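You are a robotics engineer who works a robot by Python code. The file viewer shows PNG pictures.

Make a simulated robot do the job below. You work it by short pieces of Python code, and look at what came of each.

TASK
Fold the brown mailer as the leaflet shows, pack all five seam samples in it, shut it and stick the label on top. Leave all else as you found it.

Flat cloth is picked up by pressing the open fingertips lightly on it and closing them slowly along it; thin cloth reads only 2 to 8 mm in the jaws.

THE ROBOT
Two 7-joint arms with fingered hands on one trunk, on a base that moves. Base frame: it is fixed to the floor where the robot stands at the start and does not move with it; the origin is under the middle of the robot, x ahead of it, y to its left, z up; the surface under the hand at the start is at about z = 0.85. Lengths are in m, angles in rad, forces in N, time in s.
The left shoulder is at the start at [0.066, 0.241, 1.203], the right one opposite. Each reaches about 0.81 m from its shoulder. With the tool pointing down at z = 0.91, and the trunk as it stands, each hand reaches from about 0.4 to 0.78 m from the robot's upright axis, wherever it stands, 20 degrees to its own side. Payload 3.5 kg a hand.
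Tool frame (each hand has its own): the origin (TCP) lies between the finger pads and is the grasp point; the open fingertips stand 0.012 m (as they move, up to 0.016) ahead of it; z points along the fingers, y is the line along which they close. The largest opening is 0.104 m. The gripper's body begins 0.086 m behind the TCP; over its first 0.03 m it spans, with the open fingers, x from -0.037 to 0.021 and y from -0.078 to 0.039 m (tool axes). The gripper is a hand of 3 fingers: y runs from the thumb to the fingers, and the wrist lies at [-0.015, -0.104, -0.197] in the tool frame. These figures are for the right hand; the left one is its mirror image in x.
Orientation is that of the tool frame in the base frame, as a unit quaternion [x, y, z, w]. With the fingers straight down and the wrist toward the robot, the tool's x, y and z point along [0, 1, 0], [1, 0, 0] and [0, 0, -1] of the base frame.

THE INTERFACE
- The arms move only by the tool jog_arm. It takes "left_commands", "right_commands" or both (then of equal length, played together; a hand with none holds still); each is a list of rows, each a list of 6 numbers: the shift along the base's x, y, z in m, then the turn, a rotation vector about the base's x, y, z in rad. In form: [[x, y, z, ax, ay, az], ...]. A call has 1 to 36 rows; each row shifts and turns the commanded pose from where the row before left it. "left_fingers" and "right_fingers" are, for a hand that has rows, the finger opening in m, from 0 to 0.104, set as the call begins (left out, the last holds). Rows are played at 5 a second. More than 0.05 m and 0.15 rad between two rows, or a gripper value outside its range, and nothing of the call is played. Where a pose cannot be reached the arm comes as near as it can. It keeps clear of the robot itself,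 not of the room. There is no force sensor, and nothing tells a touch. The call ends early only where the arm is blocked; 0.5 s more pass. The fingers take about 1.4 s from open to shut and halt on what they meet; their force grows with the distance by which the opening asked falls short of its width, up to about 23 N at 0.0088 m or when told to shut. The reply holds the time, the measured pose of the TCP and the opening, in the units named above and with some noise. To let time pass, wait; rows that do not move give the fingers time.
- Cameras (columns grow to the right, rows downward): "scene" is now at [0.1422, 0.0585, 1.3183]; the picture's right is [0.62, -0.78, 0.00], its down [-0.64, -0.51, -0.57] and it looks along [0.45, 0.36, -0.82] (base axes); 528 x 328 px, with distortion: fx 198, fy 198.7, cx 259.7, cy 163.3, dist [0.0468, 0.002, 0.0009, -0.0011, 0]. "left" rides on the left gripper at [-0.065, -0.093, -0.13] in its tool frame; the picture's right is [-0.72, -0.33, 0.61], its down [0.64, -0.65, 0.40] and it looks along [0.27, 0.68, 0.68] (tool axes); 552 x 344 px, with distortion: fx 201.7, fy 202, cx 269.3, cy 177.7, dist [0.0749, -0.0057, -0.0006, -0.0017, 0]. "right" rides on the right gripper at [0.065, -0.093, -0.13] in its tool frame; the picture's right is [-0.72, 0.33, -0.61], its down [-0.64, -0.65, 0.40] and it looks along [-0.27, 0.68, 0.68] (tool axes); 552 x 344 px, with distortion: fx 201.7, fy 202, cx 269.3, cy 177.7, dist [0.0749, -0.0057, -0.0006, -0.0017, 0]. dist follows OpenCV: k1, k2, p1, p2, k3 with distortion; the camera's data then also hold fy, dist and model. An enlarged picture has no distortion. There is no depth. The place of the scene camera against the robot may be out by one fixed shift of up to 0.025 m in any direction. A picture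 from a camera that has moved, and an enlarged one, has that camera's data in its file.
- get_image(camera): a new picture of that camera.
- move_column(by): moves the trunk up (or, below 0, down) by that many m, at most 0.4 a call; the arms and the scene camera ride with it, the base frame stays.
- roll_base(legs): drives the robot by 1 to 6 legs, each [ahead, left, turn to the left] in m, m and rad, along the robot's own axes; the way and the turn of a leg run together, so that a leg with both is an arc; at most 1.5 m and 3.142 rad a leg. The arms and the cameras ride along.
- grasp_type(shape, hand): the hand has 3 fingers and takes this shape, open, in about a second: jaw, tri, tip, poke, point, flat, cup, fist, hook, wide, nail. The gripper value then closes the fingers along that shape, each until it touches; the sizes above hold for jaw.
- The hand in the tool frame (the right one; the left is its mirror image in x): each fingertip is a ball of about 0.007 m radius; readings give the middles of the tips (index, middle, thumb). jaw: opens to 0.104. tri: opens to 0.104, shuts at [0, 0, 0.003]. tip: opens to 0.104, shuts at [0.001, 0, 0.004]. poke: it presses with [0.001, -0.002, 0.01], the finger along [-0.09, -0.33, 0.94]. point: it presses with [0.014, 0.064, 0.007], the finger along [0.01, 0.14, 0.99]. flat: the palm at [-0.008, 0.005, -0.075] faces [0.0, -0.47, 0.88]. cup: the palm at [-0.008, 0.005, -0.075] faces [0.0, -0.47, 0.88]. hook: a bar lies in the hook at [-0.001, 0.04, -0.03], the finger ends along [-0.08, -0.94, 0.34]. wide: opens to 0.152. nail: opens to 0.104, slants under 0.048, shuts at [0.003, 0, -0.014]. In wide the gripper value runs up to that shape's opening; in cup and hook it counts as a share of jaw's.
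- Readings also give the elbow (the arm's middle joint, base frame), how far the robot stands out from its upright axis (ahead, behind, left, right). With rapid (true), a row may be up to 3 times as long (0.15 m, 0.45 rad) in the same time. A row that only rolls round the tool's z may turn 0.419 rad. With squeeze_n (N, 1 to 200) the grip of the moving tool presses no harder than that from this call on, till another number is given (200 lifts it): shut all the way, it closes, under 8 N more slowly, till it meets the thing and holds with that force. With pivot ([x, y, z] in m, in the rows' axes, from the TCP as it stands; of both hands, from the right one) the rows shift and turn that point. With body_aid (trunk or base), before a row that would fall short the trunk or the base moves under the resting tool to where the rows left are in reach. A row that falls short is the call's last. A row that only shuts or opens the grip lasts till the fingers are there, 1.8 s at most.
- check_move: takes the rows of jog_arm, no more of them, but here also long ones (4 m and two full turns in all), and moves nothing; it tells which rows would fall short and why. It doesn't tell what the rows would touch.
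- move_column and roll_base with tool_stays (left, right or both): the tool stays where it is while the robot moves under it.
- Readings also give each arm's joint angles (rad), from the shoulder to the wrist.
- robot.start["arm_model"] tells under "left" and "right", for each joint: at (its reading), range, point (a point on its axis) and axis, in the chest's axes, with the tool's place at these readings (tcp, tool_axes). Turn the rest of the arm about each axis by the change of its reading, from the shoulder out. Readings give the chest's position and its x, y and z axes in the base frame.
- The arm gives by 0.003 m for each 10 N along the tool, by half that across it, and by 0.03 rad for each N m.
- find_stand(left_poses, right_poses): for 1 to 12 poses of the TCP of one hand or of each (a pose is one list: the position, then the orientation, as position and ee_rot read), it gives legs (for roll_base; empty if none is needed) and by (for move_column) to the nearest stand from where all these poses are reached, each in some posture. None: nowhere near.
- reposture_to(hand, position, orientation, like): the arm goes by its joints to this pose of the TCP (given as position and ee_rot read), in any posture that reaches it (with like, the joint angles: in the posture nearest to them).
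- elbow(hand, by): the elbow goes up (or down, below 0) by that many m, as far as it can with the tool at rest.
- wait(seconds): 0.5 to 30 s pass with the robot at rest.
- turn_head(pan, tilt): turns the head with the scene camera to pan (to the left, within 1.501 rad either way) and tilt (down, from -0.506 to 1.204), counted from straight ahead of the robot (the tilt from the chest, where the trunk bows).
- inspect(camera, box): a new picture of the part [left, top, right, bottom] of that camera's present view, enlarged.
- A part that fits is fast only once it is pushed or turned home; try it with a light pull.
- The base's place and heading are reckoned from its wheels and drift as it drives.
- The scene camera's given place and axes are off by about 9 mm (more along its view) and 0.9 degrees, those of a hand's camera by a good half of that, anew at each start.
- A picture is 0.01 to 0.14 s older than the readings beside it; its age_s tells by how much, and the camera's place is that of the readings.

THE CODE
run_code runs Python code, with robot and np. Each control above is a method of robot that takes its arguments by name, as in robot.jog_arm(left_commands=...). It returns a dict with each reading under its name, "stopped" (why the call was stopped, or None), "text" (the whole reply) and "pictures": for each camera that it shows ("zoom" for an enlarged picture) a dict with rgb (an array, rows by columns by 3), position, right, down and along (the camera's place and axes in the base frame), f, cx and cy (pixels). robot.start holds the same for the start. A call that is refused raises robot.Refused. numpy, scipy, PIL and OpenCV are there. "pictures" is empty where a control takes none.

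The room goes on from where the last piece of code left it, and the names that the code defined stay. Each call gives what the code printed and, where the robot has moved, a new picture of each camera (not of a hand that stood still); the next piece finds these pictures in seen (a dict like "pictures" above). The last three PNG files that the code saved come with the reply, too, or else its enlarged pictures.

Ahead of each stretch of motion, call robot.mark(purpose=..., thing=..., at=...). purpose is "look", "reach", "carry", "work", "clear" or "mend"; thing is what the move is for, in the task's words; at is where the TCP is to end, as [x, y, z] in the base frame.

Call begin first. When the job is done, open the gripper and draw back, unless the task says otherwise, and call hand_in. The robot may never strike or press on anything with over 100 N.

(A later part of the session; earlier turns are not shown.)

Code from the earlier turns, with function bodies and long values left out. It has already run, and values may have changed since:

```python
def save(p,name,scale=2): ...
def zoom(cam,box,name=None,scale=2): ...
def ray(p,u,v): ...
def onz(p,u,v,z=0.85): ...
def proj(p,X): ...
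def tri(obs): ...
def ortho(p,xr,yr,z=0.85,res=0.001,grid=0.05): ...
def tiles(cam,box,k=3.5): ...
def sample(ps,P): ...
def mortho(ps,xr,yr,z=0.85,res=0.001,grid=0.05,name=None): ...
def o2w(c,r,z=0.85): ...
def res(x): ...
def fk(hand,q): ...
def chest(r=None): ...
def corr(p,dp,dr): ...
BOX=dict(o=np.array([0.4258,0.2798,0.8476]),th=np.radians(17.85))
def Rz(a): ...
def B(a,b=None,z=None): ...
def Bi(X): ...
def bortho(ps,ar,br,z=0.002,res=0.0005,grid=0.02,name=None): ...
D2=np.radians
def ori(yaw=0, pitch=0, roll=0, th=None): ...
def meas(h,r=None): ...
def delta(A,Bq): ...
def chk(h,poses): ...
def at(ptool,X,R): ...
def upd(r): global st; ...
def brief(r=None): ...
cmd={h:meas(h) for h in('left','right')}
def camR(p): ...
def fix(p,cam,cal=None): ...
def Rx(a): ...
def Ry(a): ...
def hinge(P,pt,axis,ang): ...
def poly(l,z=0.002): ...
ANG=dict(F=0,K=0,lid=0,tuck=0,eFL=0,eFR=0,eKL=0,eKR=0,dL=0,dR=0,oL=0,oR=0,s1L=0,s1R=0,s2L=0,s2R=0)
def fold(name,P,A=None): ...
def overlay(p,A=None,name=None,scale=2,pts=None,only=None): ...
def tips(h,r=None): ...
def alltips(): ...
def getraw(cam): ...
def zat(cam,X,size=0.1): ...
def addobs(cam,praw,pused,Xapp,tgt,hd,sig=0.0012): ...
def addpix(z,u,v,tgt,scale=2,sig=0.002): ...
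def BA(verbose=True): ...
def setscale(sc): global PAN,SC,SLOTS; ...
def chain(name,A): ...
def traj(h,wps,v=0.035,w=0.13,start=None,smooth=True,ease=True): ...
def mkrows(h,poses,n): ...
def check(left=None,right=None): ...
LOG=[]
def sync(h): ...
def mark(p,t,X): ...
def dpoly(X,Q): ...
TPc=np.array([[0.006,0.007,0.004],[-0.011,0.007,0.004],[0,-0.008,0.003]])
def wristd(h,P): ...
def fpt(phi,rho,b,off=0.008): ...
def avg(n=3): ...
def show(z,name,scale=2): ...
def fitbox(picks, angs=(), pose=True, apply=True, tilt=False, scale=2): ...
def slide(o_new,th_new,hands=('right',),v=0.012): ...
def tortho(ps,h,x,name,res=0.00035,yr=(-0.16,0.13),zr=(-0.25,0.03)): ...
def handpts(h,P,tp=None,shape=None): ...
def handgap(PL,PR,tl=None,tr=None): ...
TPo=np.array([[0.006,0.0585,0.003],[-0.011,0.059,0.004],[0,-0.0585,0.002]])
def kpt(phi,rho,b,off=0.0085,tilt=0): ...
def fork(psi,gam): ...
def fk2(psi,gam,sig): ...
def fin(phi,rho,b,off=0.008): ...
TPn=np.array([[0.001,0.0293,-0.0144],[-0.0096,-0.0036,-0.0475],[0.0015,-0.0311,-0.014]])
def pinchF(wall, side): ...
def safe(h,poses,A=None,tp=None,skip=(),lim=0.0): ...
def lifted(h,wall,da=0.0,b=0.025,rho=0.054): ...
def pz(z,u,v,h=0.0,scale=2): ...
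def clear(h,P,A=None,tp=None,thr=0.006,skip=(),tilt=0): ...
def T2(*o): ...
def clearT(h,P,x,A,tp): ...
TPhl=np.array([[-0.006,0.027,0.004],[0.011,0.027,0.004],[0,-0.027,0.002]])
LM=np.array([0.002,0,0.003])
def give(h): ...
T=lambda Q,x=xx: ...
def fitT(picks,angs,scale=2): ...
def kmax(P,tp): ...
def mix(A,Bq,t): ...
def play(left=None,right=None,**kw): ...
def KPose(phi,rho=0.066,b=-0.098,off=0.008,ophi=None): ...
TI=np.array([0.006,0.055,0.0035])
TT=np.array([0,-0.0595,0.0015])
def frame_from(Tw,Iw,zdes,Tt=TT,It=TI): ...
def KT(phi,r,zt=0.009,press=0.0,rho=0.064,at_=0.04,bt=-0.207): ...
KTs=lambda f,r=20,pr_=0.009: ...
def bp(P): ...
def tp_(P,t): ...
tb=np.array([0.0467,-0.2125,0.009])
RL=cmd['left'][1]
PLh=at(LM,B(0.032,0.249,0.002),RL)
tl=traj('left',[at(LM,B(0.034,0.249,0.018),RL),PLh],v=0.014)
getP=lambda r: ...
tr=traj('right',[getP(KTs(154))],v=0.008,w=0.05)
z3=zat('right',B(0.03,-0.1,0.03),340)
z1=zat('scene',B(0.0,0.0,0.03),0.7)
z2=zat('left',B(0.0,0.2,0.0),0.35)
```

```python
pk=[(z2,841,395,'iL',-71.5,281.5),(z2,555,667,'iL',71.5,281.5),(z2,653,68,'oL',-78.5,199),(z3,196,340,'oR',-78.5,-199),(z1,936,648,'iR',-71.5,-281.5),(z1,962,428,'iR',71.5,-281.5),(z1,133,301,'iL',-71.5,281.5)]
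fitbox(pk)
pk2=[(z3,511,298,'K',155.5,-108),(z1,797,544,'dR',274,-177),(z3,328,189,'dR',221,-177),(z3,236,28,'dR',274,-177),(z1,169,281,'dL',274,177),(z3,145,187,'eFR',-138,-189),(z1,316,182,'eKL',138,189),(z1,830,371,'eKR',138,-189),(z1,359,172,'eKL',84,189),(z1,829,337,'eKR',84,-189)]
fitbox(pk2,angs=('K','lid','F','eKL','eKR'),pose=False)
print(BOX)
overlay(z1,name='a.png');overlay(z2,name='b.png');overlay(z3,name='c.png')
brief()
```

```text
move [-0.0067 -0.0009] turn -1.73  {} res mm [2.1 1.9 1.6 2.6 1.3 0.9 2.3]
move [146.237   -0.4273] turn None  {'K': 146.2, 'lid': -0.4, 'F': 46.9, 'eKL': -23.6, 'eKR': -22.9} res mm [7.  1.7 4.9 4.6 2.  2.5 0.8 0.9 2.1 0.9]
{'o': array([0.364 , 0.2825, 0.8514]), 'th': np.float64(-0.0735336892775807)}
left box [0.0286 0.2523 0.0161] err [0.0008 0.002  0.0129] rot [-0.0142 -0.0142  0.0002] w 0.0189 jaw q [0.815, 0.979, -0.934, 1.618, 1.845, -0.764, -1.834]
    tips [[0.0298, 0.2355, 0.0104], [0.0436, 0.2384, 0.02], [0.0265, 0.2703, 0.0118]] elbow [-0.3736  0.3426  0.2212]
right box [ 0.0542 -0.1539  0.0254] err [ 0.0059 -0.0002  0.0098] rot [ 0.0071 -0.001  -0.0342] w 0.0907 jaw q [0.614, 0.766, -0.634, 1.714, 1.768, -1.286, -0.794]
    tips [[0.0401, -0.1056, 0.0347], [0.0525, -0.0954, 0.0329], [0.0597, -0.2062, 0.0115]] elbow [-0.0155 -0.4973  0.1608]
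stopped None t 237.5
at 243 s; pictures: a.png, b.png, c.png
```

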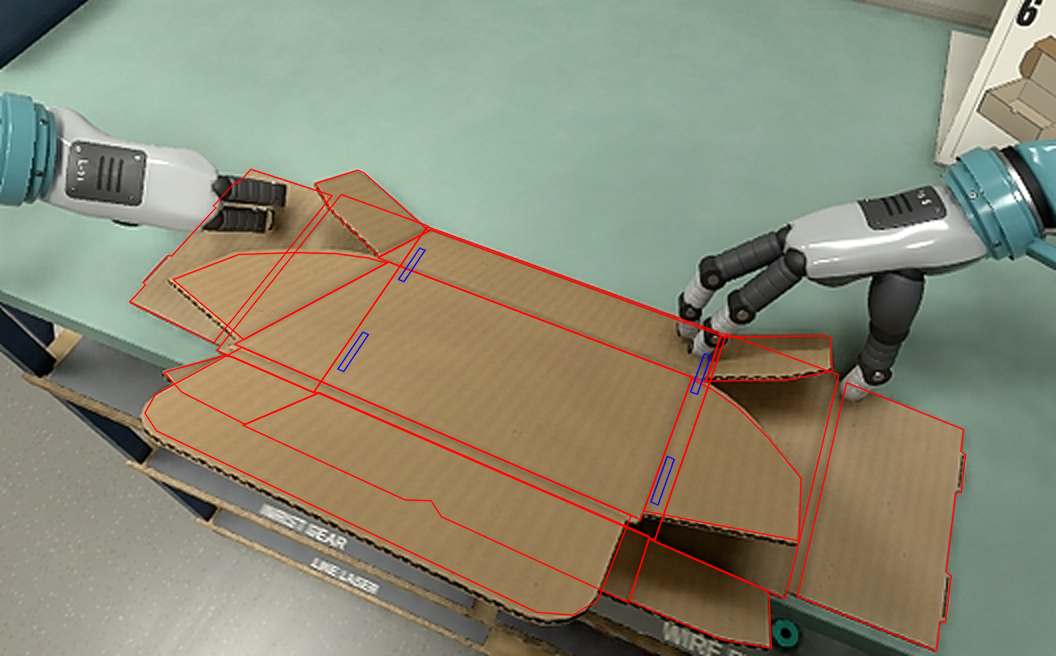

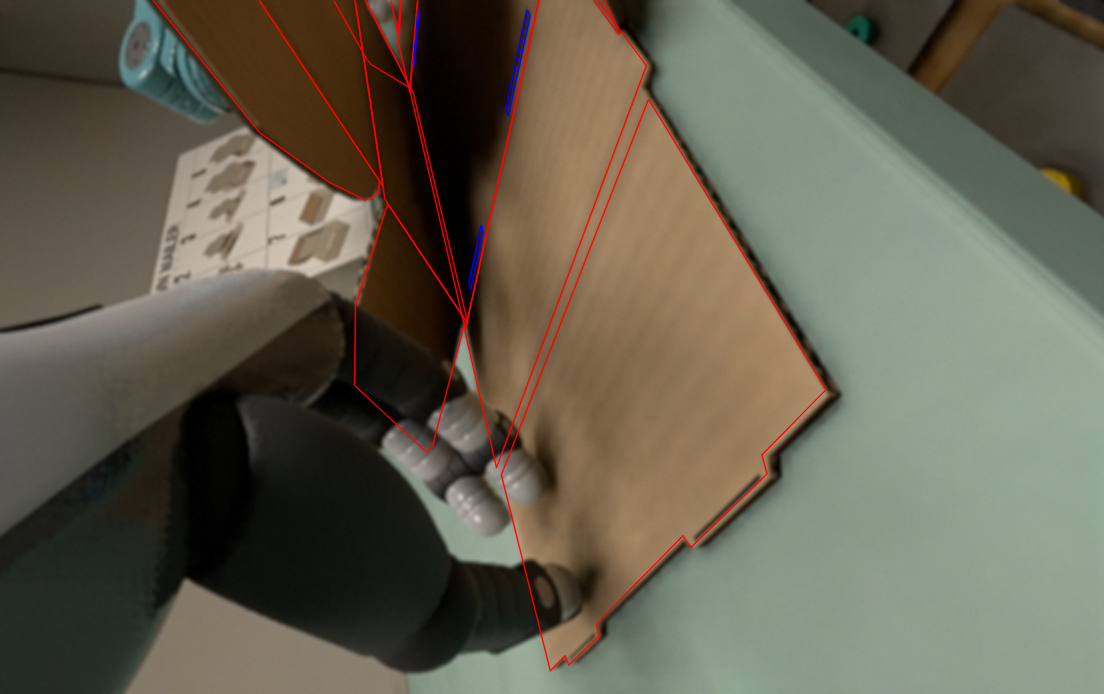

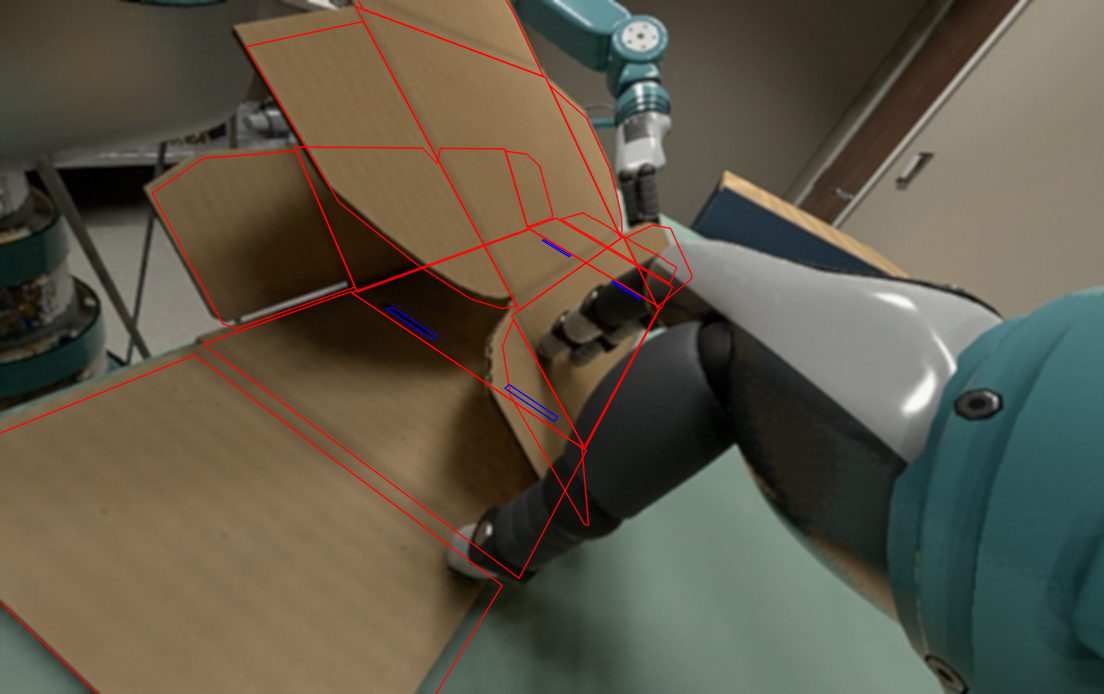

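```python
t=tp_(cmd['right'],TT); print(t)
tb=np.array([t[0],t[1],0.009])
rel=[getP(KTs(f)) for f in [140,125,110,95,80,66]]
for P in rel: print(bp(P),tp_(P,TI))
A1=dict(ANG,K=82,lid=0,eKL=-6,eKR=-6)
Pe=rel[-1]
P1=(Pe[0]+Rz(BOX['th'])@np.array([0.0,-0.04,0.025]),Pe[1])
P2=(B(0.06,-0.255,0.075),ori(80,25,0))
P3=(B(0.02,-0.21,0.07),ori(90,12,0))
P4=(B(0.022,-0.07,0.045),ori(90,2,-4))
P5=(B(0.028,-0.01,0.02),ori(90,0,-4))
P6=(B(0.028,-0.01,0.0045),ori(90,0,-4))
print('ori test',bp(P6),bp((P6[0],ori(90,0,10))))
out=traj('right',[P1,P2,P3,P4,P5],start=Pe)
print(len(out)); safe('right',out,A1,tp=TPo,lim=0.004)
print([round(wristd('right',p),3) for p in out])
print(clear('right',P6,A1,tp=TPo,thr=0.02))
```

```text
[ 0.0598 -0.2099  0.    ]
([0.0486, -0.1558, 0.022], [-0.2, 0.92, 0.35], [-0.42, 0.24, -0.87]) [ 0.0309 -0.1064  0.0402]
([0.056, -0.1571, 0.0272], [-0.08, 0.9, 0.44], [-0.42, 0.37, -0.83]) [ 0.0449 -0.108   0.0504]
([0.0643, -0.1589, 0.0303], [0.07, 0.87, 0.49], [-0.38, 0.48, -0.79]) [ 0.0611 -0.1102  0.0566]
([0.0731, -0.161, 0.0312], [0.22, 0.84, 0.5], [-0.3, 0.55, -0.78]) [ 0.0784 -0.113   0.0584]
([0.0817, -0.1633, 0.0298], [0.36, 0.8, 0.48], [-0.2, 0.57, -0.8]) [ 0.0955 -0.1162  0.0557]
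([0.089, -0.1654, 0.0266], [0.49, 0.76, 0.43], [-0.11, 0.54, -0.84]) [ 0.1103 -0.1195  0.0492]
ori test ([0.028, -0.01, 0.0045], [0.0, 1.0, 0.0], [0.07, -0.0, -1.0]) ([0.028, -0.01, 0.0045], [0.0, 1.0, 0.0], [-0.17, 0.0, -0.98])
14
[0.349, 0.34, 0.33, 0.317, 0.303, 0.287, 0.272, 0.271, 0.276, 0.289, 0.309, 0.333, 0.361, 0.377]
{'thumb/base': 0.003, 'finger/base': 0.005, 'thumb/table': 0.006, 'finger/table': 0.008}
at 243 s; pictures: none, as the robot has not moved
```

```python
tr=traj('right',rel+[P1,P2,P3,P4],v=0.022,w=0.1)
print(len(tr))
for p in tr[-14:]: print(bp(p)[0],clear('right',p,A1,tp=TPo,thr=0.01))
check(right=tr)
```

```text
27
[0.0839, -0.227, 0.0625] {}
[0.077, -0.241, 0.069] {}
[0.0684, -0.2512, 0.0735] {}
[0.059, -0.255, 0.075] {}
[0.0437, -0.2458, 0.074] {}
[0.0269, -0.2268, 0.072] {}
[0.0198, -0.2072, 0.0696] {}
[0.0185, -0.1887, 0.0671] {}
[0.0174, -0.1694, 0.0641] {}
[0.0168, -0.1491, 0.0606] {}
[0.0169, -0.1278, 0.0567] {}
[0.018, -0.1055, 0.0523] {}
[0.0203, -0.0821, 0.0475] {}
[0.022, -0.07, 0.045] {}
right: every row is in reach
at 245 s; pictures: scene
```

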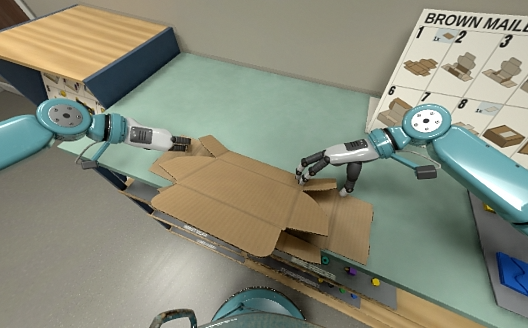

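```python
tr=traj('right',rel,v=0.016,w=0.09)
mark('work','back wall of the mailer',tr[-1][0])
play(right=tr,show=False)
brief()
z1=zat('scene',B(0.05,0.0,0.12),0.75); 
z2=zat('left',B(0.0,0.2,0.0),0.35)
z3=zat('right',B(0.03,-0.1,0.03),340)
overlay(z1,A=A1,name='a.png');overlay(z2,A=A1,name='b.png');overlay(z3,A=A1,name='c.png')
```

```text
left box [0.0283 0.2521 0.0152] err [0.0005 0.0018 0.012 ] rot [-0.0139 -0.0167  0.0003] w 0.0188 jaw q [0.815, 0.979, -0.932, 1.616, 1.845, -0.764, -1.834]
    tips [[0.0303, 0.2344, 0.0097], [0.0433, 0.2383, 0.0192], [0.0263, 0.2702, 0.0109]] elbow [-0.3736  0.3426  0.2212]
right box [ 0.0905 -0.1677  0.0341] err [ 0.0015 -0.0023  0.0075] rot [-0.0102  0.0084  0.0005] w 0.0912 jaw q [0.162, 1.018, -0.447, 2.042, 1.536, -0.478, -0.316]
    tips [[0.1133, -0.12, 0.0572], [0.1277, -0.1253, 0.0514], [0.0629, -0.2055, 0.011]] elbow [-0.0818 -0.5826  0.1866]
stopped None t 249.0
at 252 s; pictures: scene, right, a.png, b.png, c.png
```

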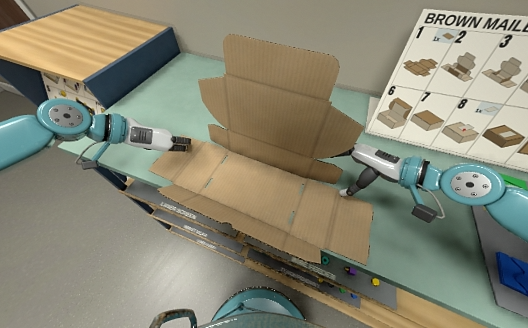

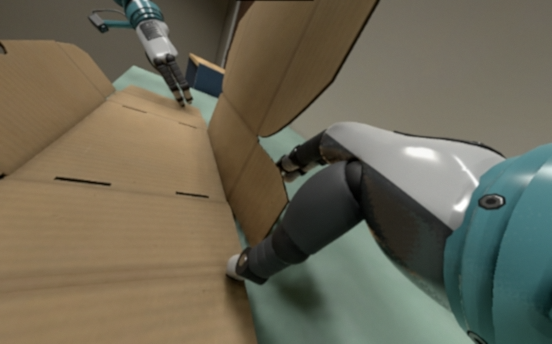

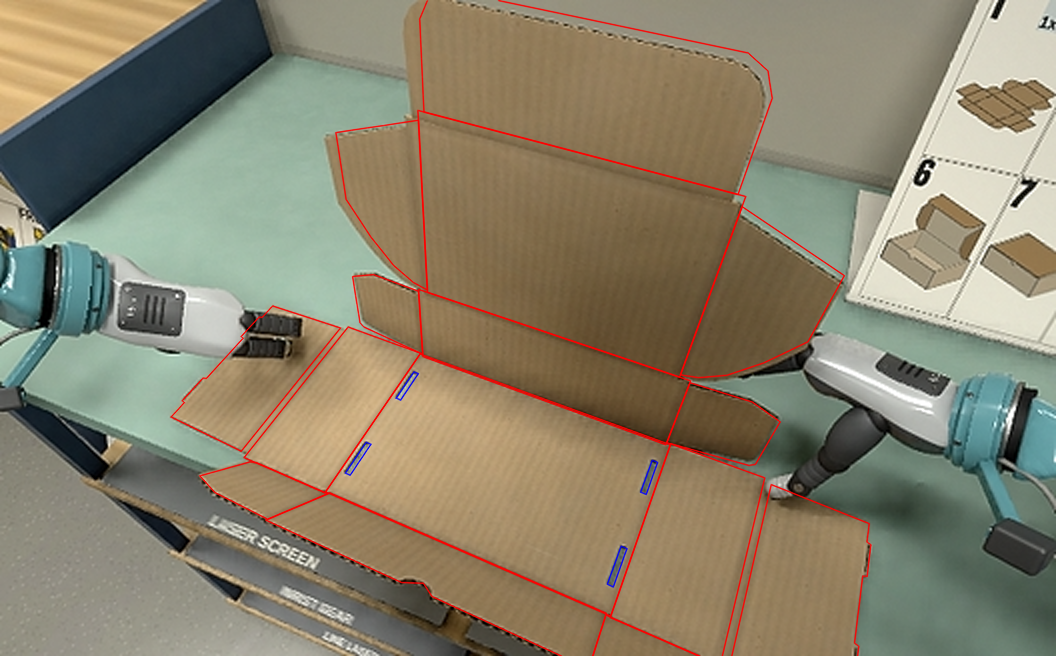

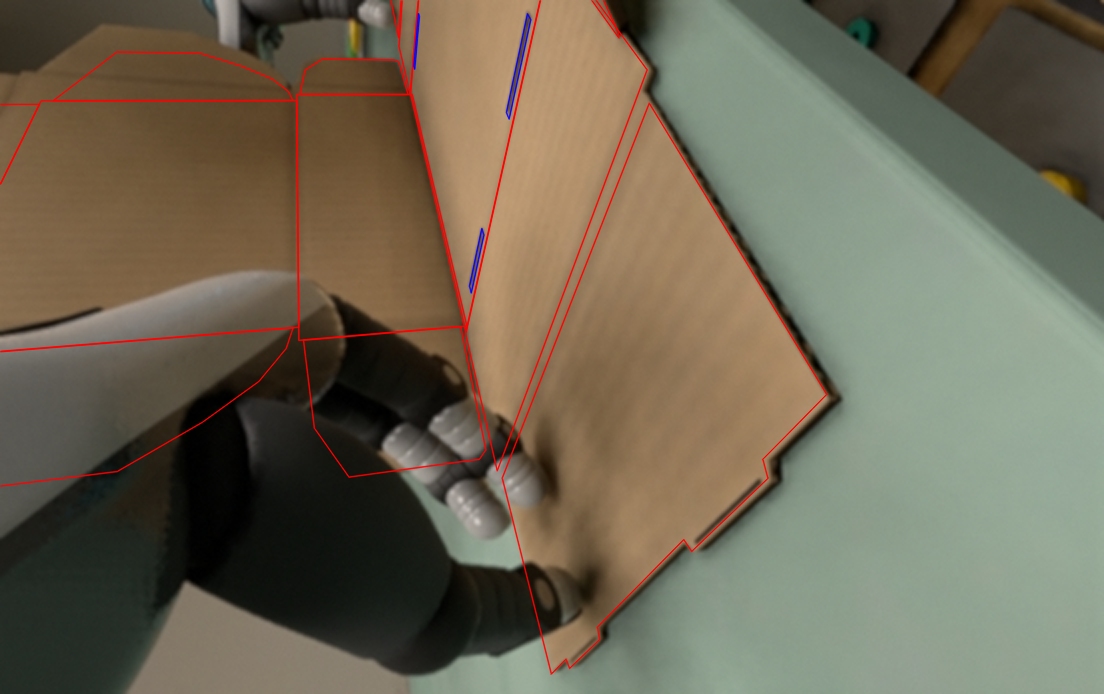

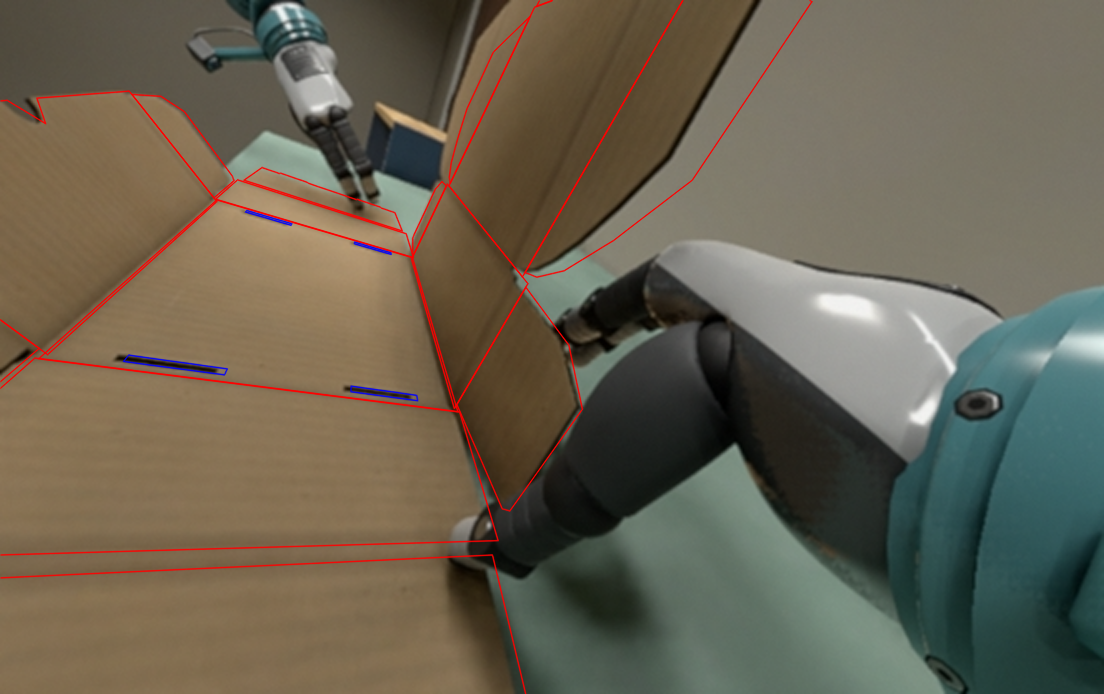

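```python
ANG.update(K=84.5,lid=0,eKL=-6,eKR=-6)
pk2=[(z1,739,203,'lid',305.5,-108),(z1,413,116,'lid',305.5,108),(z1,326,137,'dL',274,177),(z1,839,281,'dR',274,-177),(z1,201,476,'eFL',-138,189),(z1,779,421,'eKR',138,-189),(z1,354,275,'eKL',138,189),(z3,583,404,'eKR',138,-189)]
fitbox(pk2,angs=('K','lid','F','eKL','eKR'),pose=False)
for yaw,pitch,roll in [(-90,0,45),(-90,20,45),(-90,30,40),(-100,20,40),(-70,20,35),(-70,35,35),(-110,20,45),(-60,45,25)]:
    R=ori(yaw,pitch,roll); P=at(LM,fpt(47,0.062,0.02),R)
    print(yaw,pitch,roll,bp(P)[1:],round(wristd('left',P),3),clear('left',P,ANG,tp=TPc*np.array([-1,1,1]),thr=0.01))
print(Bi(fpt(47,0.062,0.02)),Bi(fpt(125,0.066,0.02)),Bi(fpt(150,0.055,0.02)))
```

```text
move [89.0002 -7.6005] turn None  {'K': 89.0, 'lid': -7.6, 'F': 46.7, 'eKL': -12.7, 'eKR': -11.6} res mm [2.  1.1 1.8 2.4 1.2 0.5 0.4 0.6]
-90 0 45 ([0.0, -1.0, 0.0], [0.71, 0.0, -0.71]) 0.225 {'thumb/F': 0.002, 'finger/F': -0.007}
-90 20 45 ([-0.24, -0.94, 0.24], [0.66, -0.34, -0.66]) 0.29 {'thumb/F': 0.002, 'finger/F': -0.007}
-90 30 40 ([-0.32, -0.87, 0.38], [0.56, -0.5, -0.66]) 0.329 {'thumb/F': 0.0, 'finger/F': -0.006}
-100 20 40 ([-0.38, -0.89, 0.26], [0.54, -0.44, -0.72]) 0.317 {'thumb/F': -0.003, 'finger/F': -0.007}
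-70 20 35 ([0.14, -0.95, 0.28], [0.62, -0.14, -0.77]) 0.247 {'thumb/F': 0.005, 'finger/F': -0.003}
-70 35 35 ([-0.03, -0.88, 0.47], [0.64, -0.38, -0.67]) 0.299 {'thumb/F': 0.005, 'finger/F': -0.004}
-110 20 45 ([-0.55, -0.8, 0.24], [0.51, -0.55, -0.66]) 0.341 {'thumb/F': -0.006, 'thenar/F': 0.009, 'finger/F': -0.005}
-60 45 25 ([0.09, -0.76, 0.64], [0.61, -0.46, -0.64]) 0.317 {'thumb/F': 0.008, 'finger/F': -0.001}
[-0.1248  0.02    0.0409] [-0.0453  0.02    0.0597] [-0.033   0.02    0.0354]
at 252 s; pictures: none, as the robot has not moved
```

```python
ANG.update(K=87.5,lid=-5)
MX=np.array([-1,1,1])
def tipset(h,T): return T*(MX if h=='left' else 1)
def Bv(v): return Rz(BOX['th'])@np.array(v,float)
def touch(h,R,X,n,T,r=0.007):
    """pose whose leading fingertip ball is tangent at X to a face with outward normal n (world)"""
    W=(R@tipset(h,T).T).T; d=W@n
    c=W.mean(0); c=c+n*(d.min()-c@n)
    return (X+n*r-c,R)
def Fn(phi): return Bv([-np.sin(phi*D2),0,-np.cos(phi*D2)])
def FP(phi,rho,R,b=0.022): return touch('left',R,fpt(phi,rho,b,0.001),Fn(phi),TPc)
Ra=ori(-72,30,42); Rb_=ori(-78,22,32); Rc=ori(-82,15,22)
LF=[FP(47,0.066,Ra),FP(65,0.065,Ra),FP(85,0.064,ori(-75,26,37)),FP(105,0.066,Rb_),FP(122,0.068,ori(-80,18,27)),FP(137,0.064,Rc),FP(153,0.055,Rc)]
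Ls=FP(32,0.068,Ra)
P6=(B(0.03,-0.005,0.0035),ori(90,0,-3)); P5=(B(0.03,-0.005,0.02),P6[1])
for f,P in zip([47,65,85,105,122,137,153],LF): print(f,bp(P)[0],round(wristd('left',P),3),clear('left',P,dict(ANG,F=f),tp=tipset('left',TPc)),np.round(handgap(P,P6,tipset('left',TPc),TPo),3))
Lw=[(cmd['left'][0]+[0,0,0.035],cmd['left'][1]),(B(-0.05,0.245,0.075),ori(-72,10,38)),(B(-0.145,0.17,0.085),ori(-72,22,40)),(B(-0.17,0.07,0.055),Ra),Ls]
tl=traj('left',Lw,v=0.035)
tr=traj('right',[P1,P2,P3,P4,P5,P6],v=0.035)
print(len(tl),len(tr))
for p in tl: print(bp(p)[0],round(wristd('left',p),3),clear('left',p,ANG,tp=tipset('left',TPc),thr=0.008))
for p in tr: print(bp(p)[0],round(wristd('right',p),3),clear('right',p,ANG,tp=TPo,thr=0.008))
check(left=tl+traj('left',LF,start=Ls),right=tr)
```

```text
Traceback (most recent call last):
  File "code85", line 13, in <module>
    LF=[FP(47,0.066,Ra),FP(65,0.065,Ra),FP(85,0.064,ori(-75,26,37)),FP(105,0.066,Rb_),FP(122,0.068,ori(-80,18,27)),FP(137,0.064,Rc),FP(153,0.055,Rc)]
        ~~^^^^^^^^^^^^^
  File "code85", line 11, in FP
    def FP(phi,rho,R,b=0.022): return touch('left',R,fpt(phi,rho,b,0.001),Fn(phi),TPc)
                                                                          ~~^^^^^
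  File "code85", line 10, in Fn
    def Fn(phi): return Bv([-np.sin(phi*D2),0,-np.cos(phi*D2)])
                                    ~~~^~~
TypeError: unsupported operand type(s) for *: 'int' and 'numpy.ufunc'
at 252 s; pictures: none, as the robot has not moved
```

```python
def Fn(phi): return Bv([-np.sin(D2(phi)),0,-np.cos(D2(phi))])
LF=[FP(47,0.066,Ra),FP(65,0.065,Ra),FP(85,0.064,ori(-75,26,37)),FP(105,0.066,Rb_),FP(122,0.068,ori(-80,18,27)),FP(137,0.064,Rc),FP(153,0.055,Rc)]
Ls=FP(32,0.068,Ra)
P6=(B(0.03,-0.005,0.0035),ori(90,0,-3)); P5=(B(0.03,-0.005,0.02),P6[1])
for f,P in zip([47,65,85,105,122,137,153],LF): print(f,bp(P)[0],round(wristd('left',P),3),clear('left',P,dict(ANG,F=f),tp=tipset('left',TPc)),handgap(P,P6,tipset('left',TPc),TPo))
Lw=[(cmd['left'][0]+[0,0,0.035],cmd['left'][1]),(B(-0.05,0.245,0.075),ori(-72,10,38)),(B(-0.145,0.17,0.085),ori(-72,22,40)),(B(-0.17,0.07,0.055),Ra),Ls]
tl=traj('left',Lw,v=0.035)
tr=traj('right',[P1,P2,P3,P4,P5,P6],v=0.035)
print(len(tl),len(tr))
for p in tl: print(bp(p)[0],round(wristd('left',p),3),clear('left',p,ANG,tp=tipset('left',TPc),thr=0.008))
for p in tr: print(bp(p)[0],round(wristd('right',p),3),clear('right',p,ANG,tp=TPo,thr=0.008))
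check(left=tl+traj('left',LF,start=Ls),right=tr)
```

```text
47 [-0.1386, 0.0246, 0.0374] 0.282 {'finger/F': -0.0} (0.133, 'finger', 'palm')
65 [-0.1235, 0.0246, 0.0531] 0.279 {'finger/F': 0.005} (0.116, 'finger', 'palm')
85 [-0.1016, 0.0246, 0.0643] 0.281 {} (0.092, 'finger', 'palm')
105 [-0.0765, 0.0246, 0.0697] 0.297 {} (0.065, 'finger', 'palm')
122 [-0.0544, 0.0245, 0.067] 0.317 {} (0.041, 'finger', 'palm')
137 [-0.0403, 0.0245, 0.0548] 0.342 {} (0.027, 'finger', 'palm')
153 [-0.0349, 0.0245, 0.0363] 0.355 {} (0.027, 'finger', 'palm')
13 15
[0.0278, 0.2503, 0.0226] 0.439 {}
[0.0227, 0.25, 0.0481] 0.427 {}
[-0.0104, 0.2478, 0.065] 0.401 {}
[-0.0486, 0.2451, 0.0748] 0.375 {}
[-0.0795, 0.2352, 0.0793] 0.36 {}
[-0.11, 0.213, 0.0827] 0.337 {}
[-0.1349, 0.1857, 0.0847] 0.316 {}
[-0.1503, 0.1591, 0.0842] 0.3 {}
[-0.1619, 0.1271, 0.0769] 0.285 {}
[-0.1692, 0.0928, 0.0648] 0.277 {}
[-0.1689, 0.0626, 0.0512] 0.276 {}
[-0.1569, 0.0366, 0.0328] 0.282 {}
[-0.1476, 0.0246, 0.0221] 0.29 {}
[0.0897, -0.1814, 0.0369] 0.35 {}
[0.0889, -0.2071, 0.0525] 0.342 {}
[0.0841, -0.227, 0.0625] 0.332 {}
[0.0752, -0.2441, 0.0705] 0.32 {}
[0.0639, -0.2541, 0.0747] 0.306 {}
[0.0479, -0.2494, 0.0744] 0.291 {}
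[0.0264, -0.2266, 0.0719] 0.274 {}
[0.0194, -0.2004, 0.0688] 0.272 {}
[0.0188, -0.1699, 0.0645] 0.275 {}
[0.0193, -0.1355, 0.0588] 0.285 {}
[0.0205, -0.1001, 0.052] 0.303 {}
[0.0222, -0.0667, 0.0442] 0.326 {}
[0.0267, -0.0274, 0.0349] 0.359 {}
[0.03, -0.005, 0.0201] 0.384 {}
[0.03, -0.005, 0.0035] 0.39 {'thumb/base': 0.002, 'finger/base': 0.004, 'thumb/table': 0.005, 'finger/table': 0.007}
left: every row is in reach
right: every row is in reach
at 255 s; pictures: scene
```

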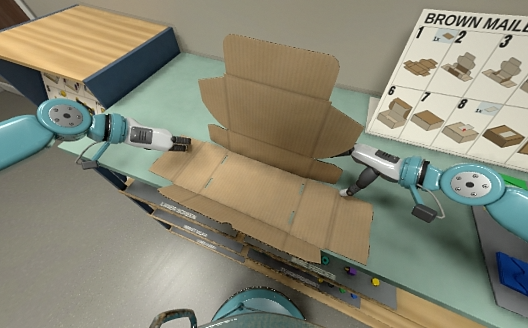

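```python
tr=traj('right',[P1,P2,P3,P4,P5],v=0.035)
tr+=[mix(P5,P6,t) for t in (0.5,0.8,1.0)]
tl=traj('left',Lw,v=0.028)
mark('reach','base and front wall of the mailer',Ls[0])
play(left=tl,right=tr,lf=0.0,show=False)
brief()
```

```text
left box [-0.1487  0.0245  0.0237] err [-0.0011 -0.      0.0016] rot [0.0028 0.     0.0008] w 0.0 jaw q [-0.325, 0.693, -0.199, 2.307, 1.623, -0.883, -2.0]
    tips [[-0.1512, 0.0176, 0.0182], [-0.1393, 0.0237, 0.03], [-0.1476, 0.0234, 0.0239]] elbow [-0.5503  0.2151  0.1307]
right box [ 0.0308 -0.0051  0.0093] err [ 0.0008 -0.0001  0.0058] rot [ 0.0222 -0.0089  0.0021] w 0.0989 jaw q [0.698, 0.34, -0.866, 1.901, 0.74, -1.299, -0.157]
    tips [[0.025, 0.0523, 0.007], [0.0409, 0.0533, 0.0081], [0.03, -0.0652, 0.0068]] elbow [-0.0234 -0.3713  0.1189]
stopped None t 261.4
at 261 s; pictures: scene, right, left
```

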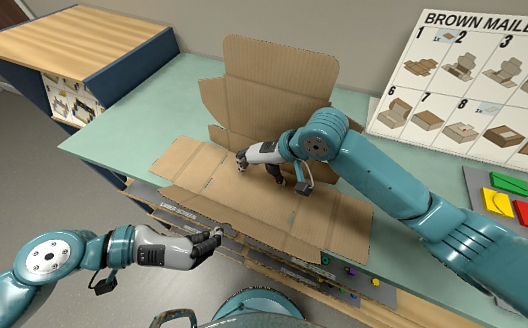

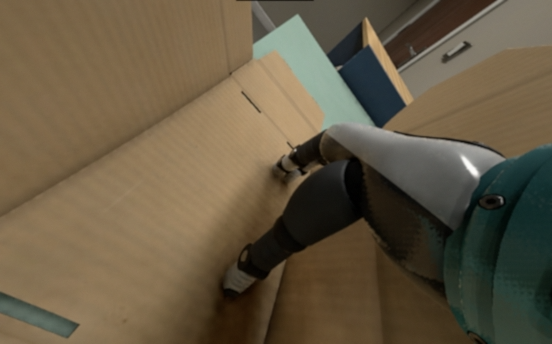

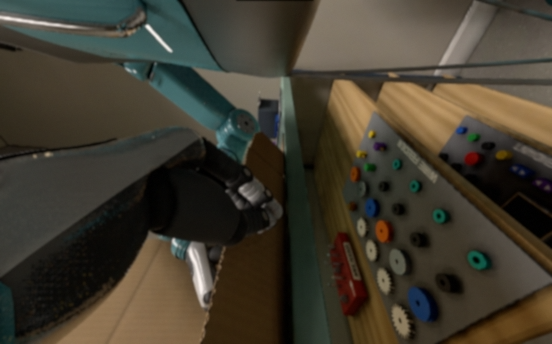

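```python
tl=traj('left',LF,v=0.014,w=0.08)
P7=(P6[0]-[0,0,0.002],P6[1])
mark('work','front wall of the mailer',tl[-1][0])
play(left=tl,right=[P7],show=False)
brief()
z1=zat('scene',B(0.0,0.0,0.03),0.65)
z2=zat('left',B(0.0,0.0,0.0),0.35)
z3=zat('right',B(-0.03,0.0,0.03),340)
A=dict(ANG,F=150)
overlay(z1,A=A,name='a.png');overlay(z2,A=A,name='b.png');overlay(z3,A=A,name='c.png')
```

```text
left box [-0.0385  0.0238  0.0489] err [-0.0036 -0.0007  0.0126] rot [-0.0041 -0.0191 -0.0054] w 0.0 jaw q [0.456, 0.538, -0.552, 2.066, 1.349, -1.253, -1.23]
    tips [[-0.0432, 0.0178, 0.0439], [-0.0279, 0.0221, 0.053], [-0.0366, 0.0224, 0.0484]] elbow [-0.3589  0.2456  0.1086]
right box [ 0.0307 -0.0039  0.011 ] err [0.0007 0.0011 0.0095] rot [ 0.0263 -0.0107  0.0022] w 0.1019 jaw q [0.696, 0.344, -0.864, 1.897, 0.742, -1.29, -0.166]
    tips [[0.0249, 0.0535, 0.0089], [0.0418, 0.0553, 0.0088], [0.0309, -0.0633, 0.0079]] elbow [-0.019  -0.3731  0.117 ]
stopped None t 264.3
at 264 s; pictures: scene, right, left, a.png, b.png, c.png
```

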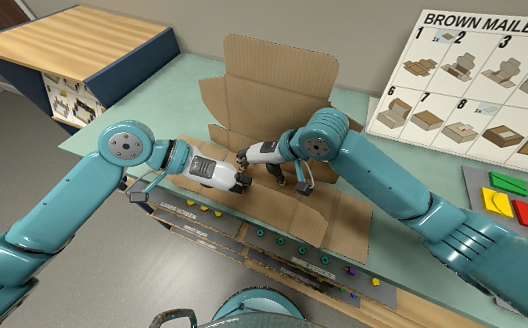

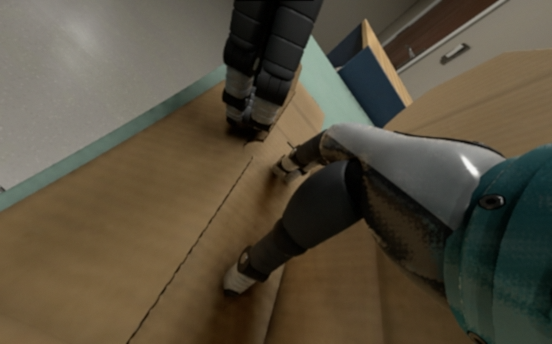

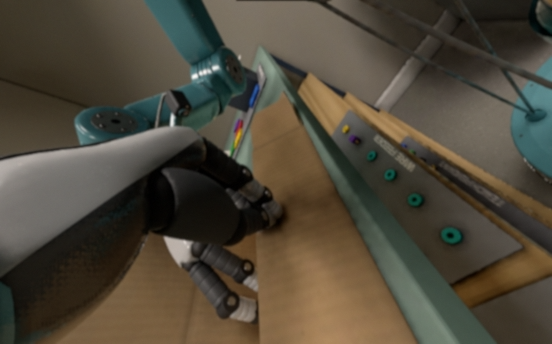

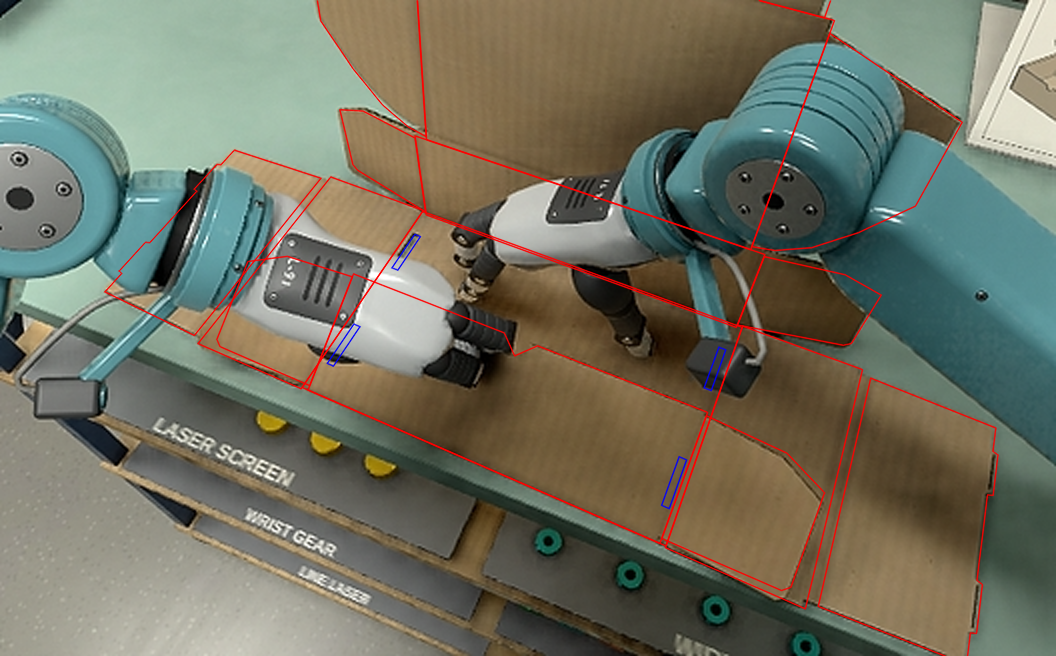

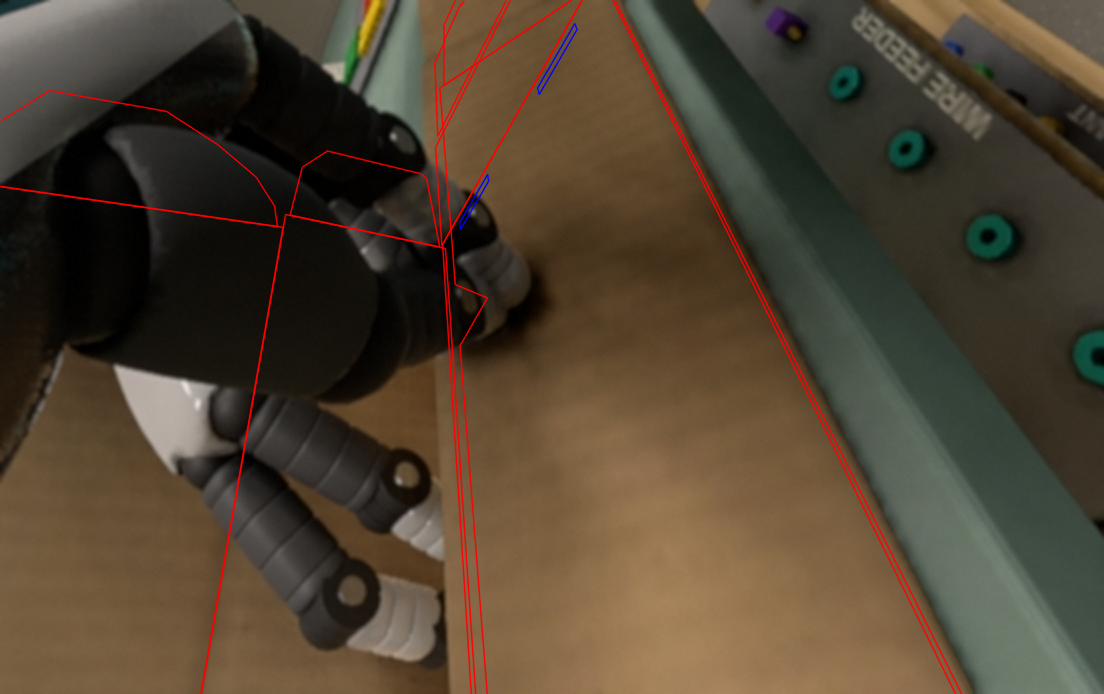

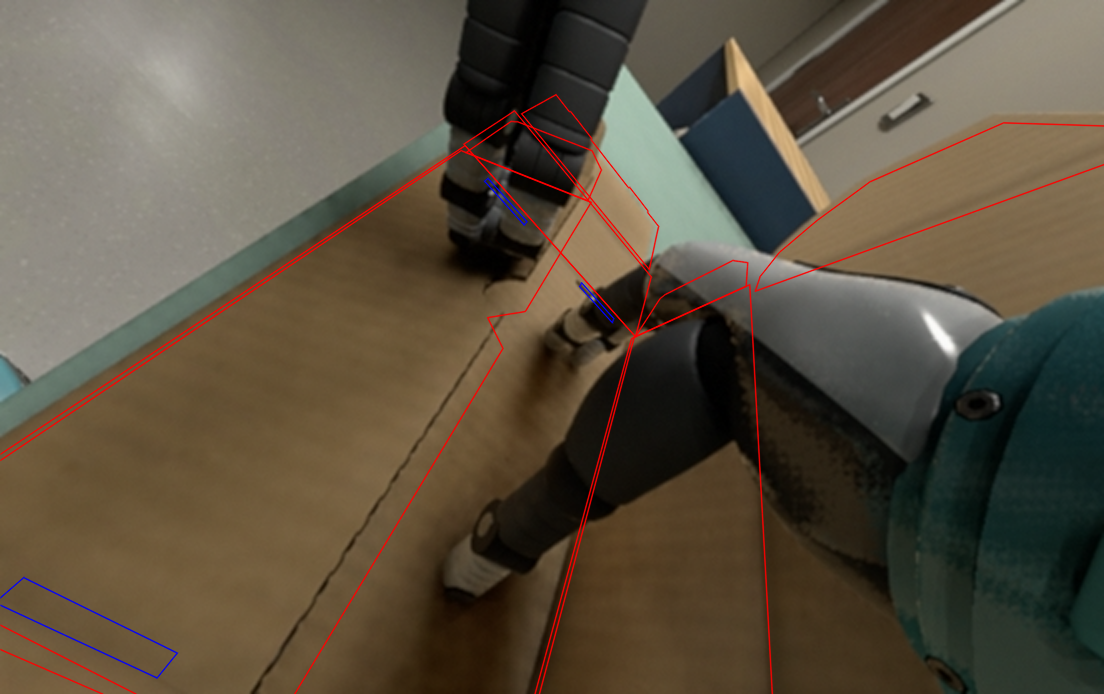

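```python
z1=zat('scene',B(-0.03,-0.08,0.03),0.3); show(z1,'a.png')
z3=zat('right',B(-0.03,0.0,0.03),0.12)
overlay(z3,A=dict(ANG,F=143),name='c.png')
overlay(z1,A=dict(ANG,F=143,eFR=-10),name='b.png')
```

```text
at 264 s; pictures: a.png, c.png, b.png
```

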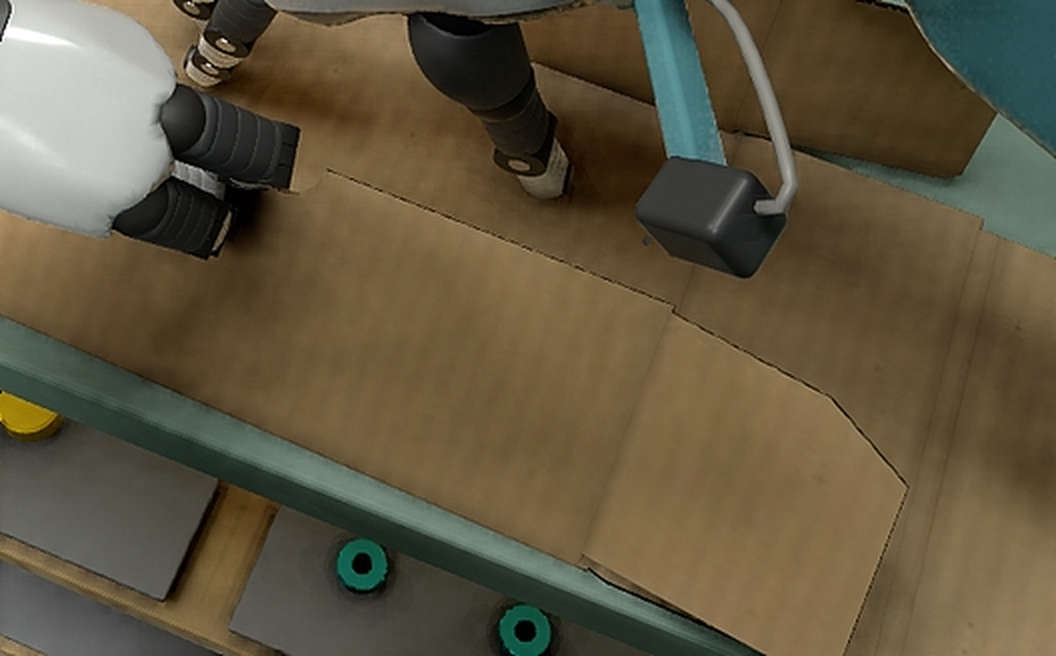

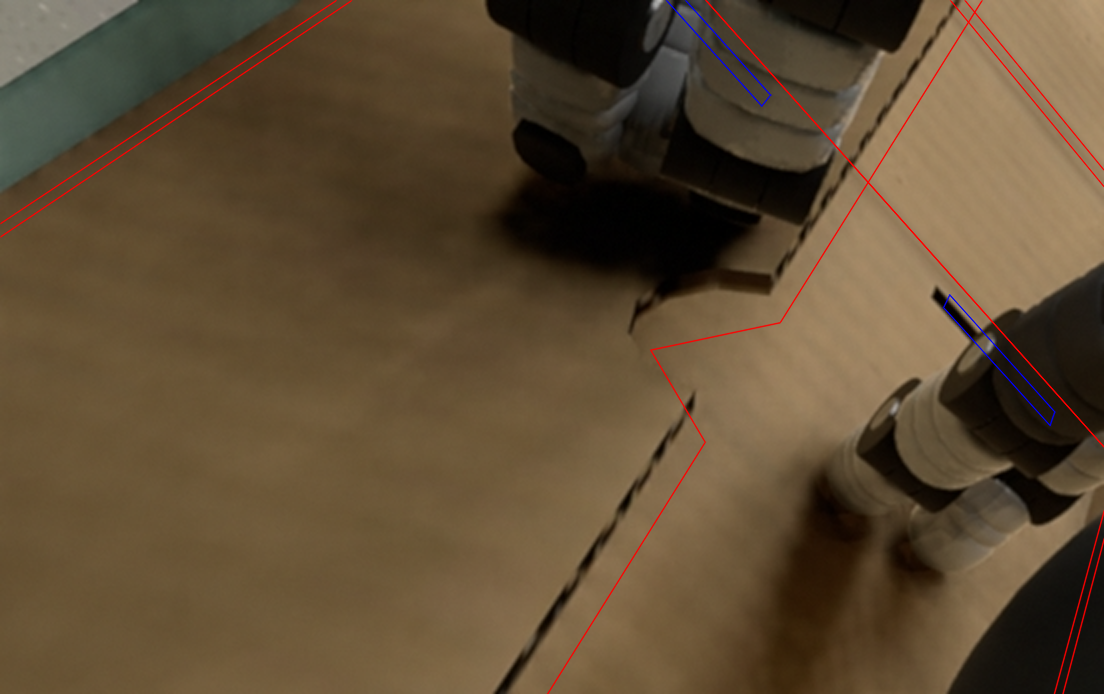

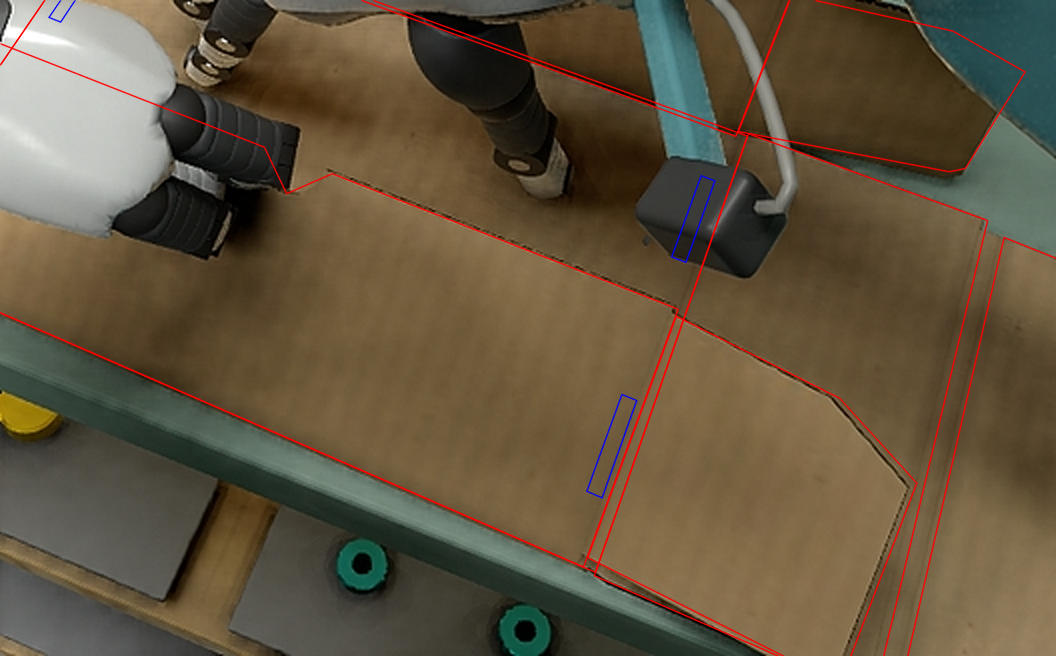

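```python
Pl=(cmd['left'][0]+Bv([0.001,0,-0.007]),cmd['left'][1])
mark('work','front wall of the mailer',Pl[0])
play(left=[mix(cmd['left'],Pl,t) for t in (0.5,1.0)],show=False)
brief()
z1=zat('scene',B(-0.03,-0.08,0.03),0.3)
z3=zat('right',B(-0.03,0.0,0.03),0.12)
overlay(z3,A=dict(ANG,F=143),name='c.png')
overlay(z1,A=dict(ANG,F=147,eFR=-22),name='b.png')
```

```text
left box [-0.0374  0.0251  0.0437] err [-0.0035  0.0006  0.0144] rot [-0.0095 -0.0277 -0.0056] w 0.0 jaw q [0.452, 0.534, -0.555, 2.053, 1.349, -1.241, -1.25]
    tips [[-0.042, 0.019, 0.0387], [-0.0268, 0.0234, 0.0479], [-0.0355, 0.0237, 0.0432]] elbow [-0.3584  0.2482  0.1079]
right box [ 0.031  -0.0037  0.0112] err [0.001  0.0013 0.0097] rot [ 0.0264 -0.0127  0.0002] w 0.1032 jaw q [0.698, 0.342, -0.866, 1.895, 0.74, -1.292, -0.164]
    tips [[0.0253, 0.0537, 0.0091], [0.0422, 0.0555, 0.0091], [0.031, -0.0631, 0.0081]] elbow [-0.019  -0.3731  0.117 ]
stopped None t 265.3
at 265 s; pictures: scene, left, c.png, b.png
```

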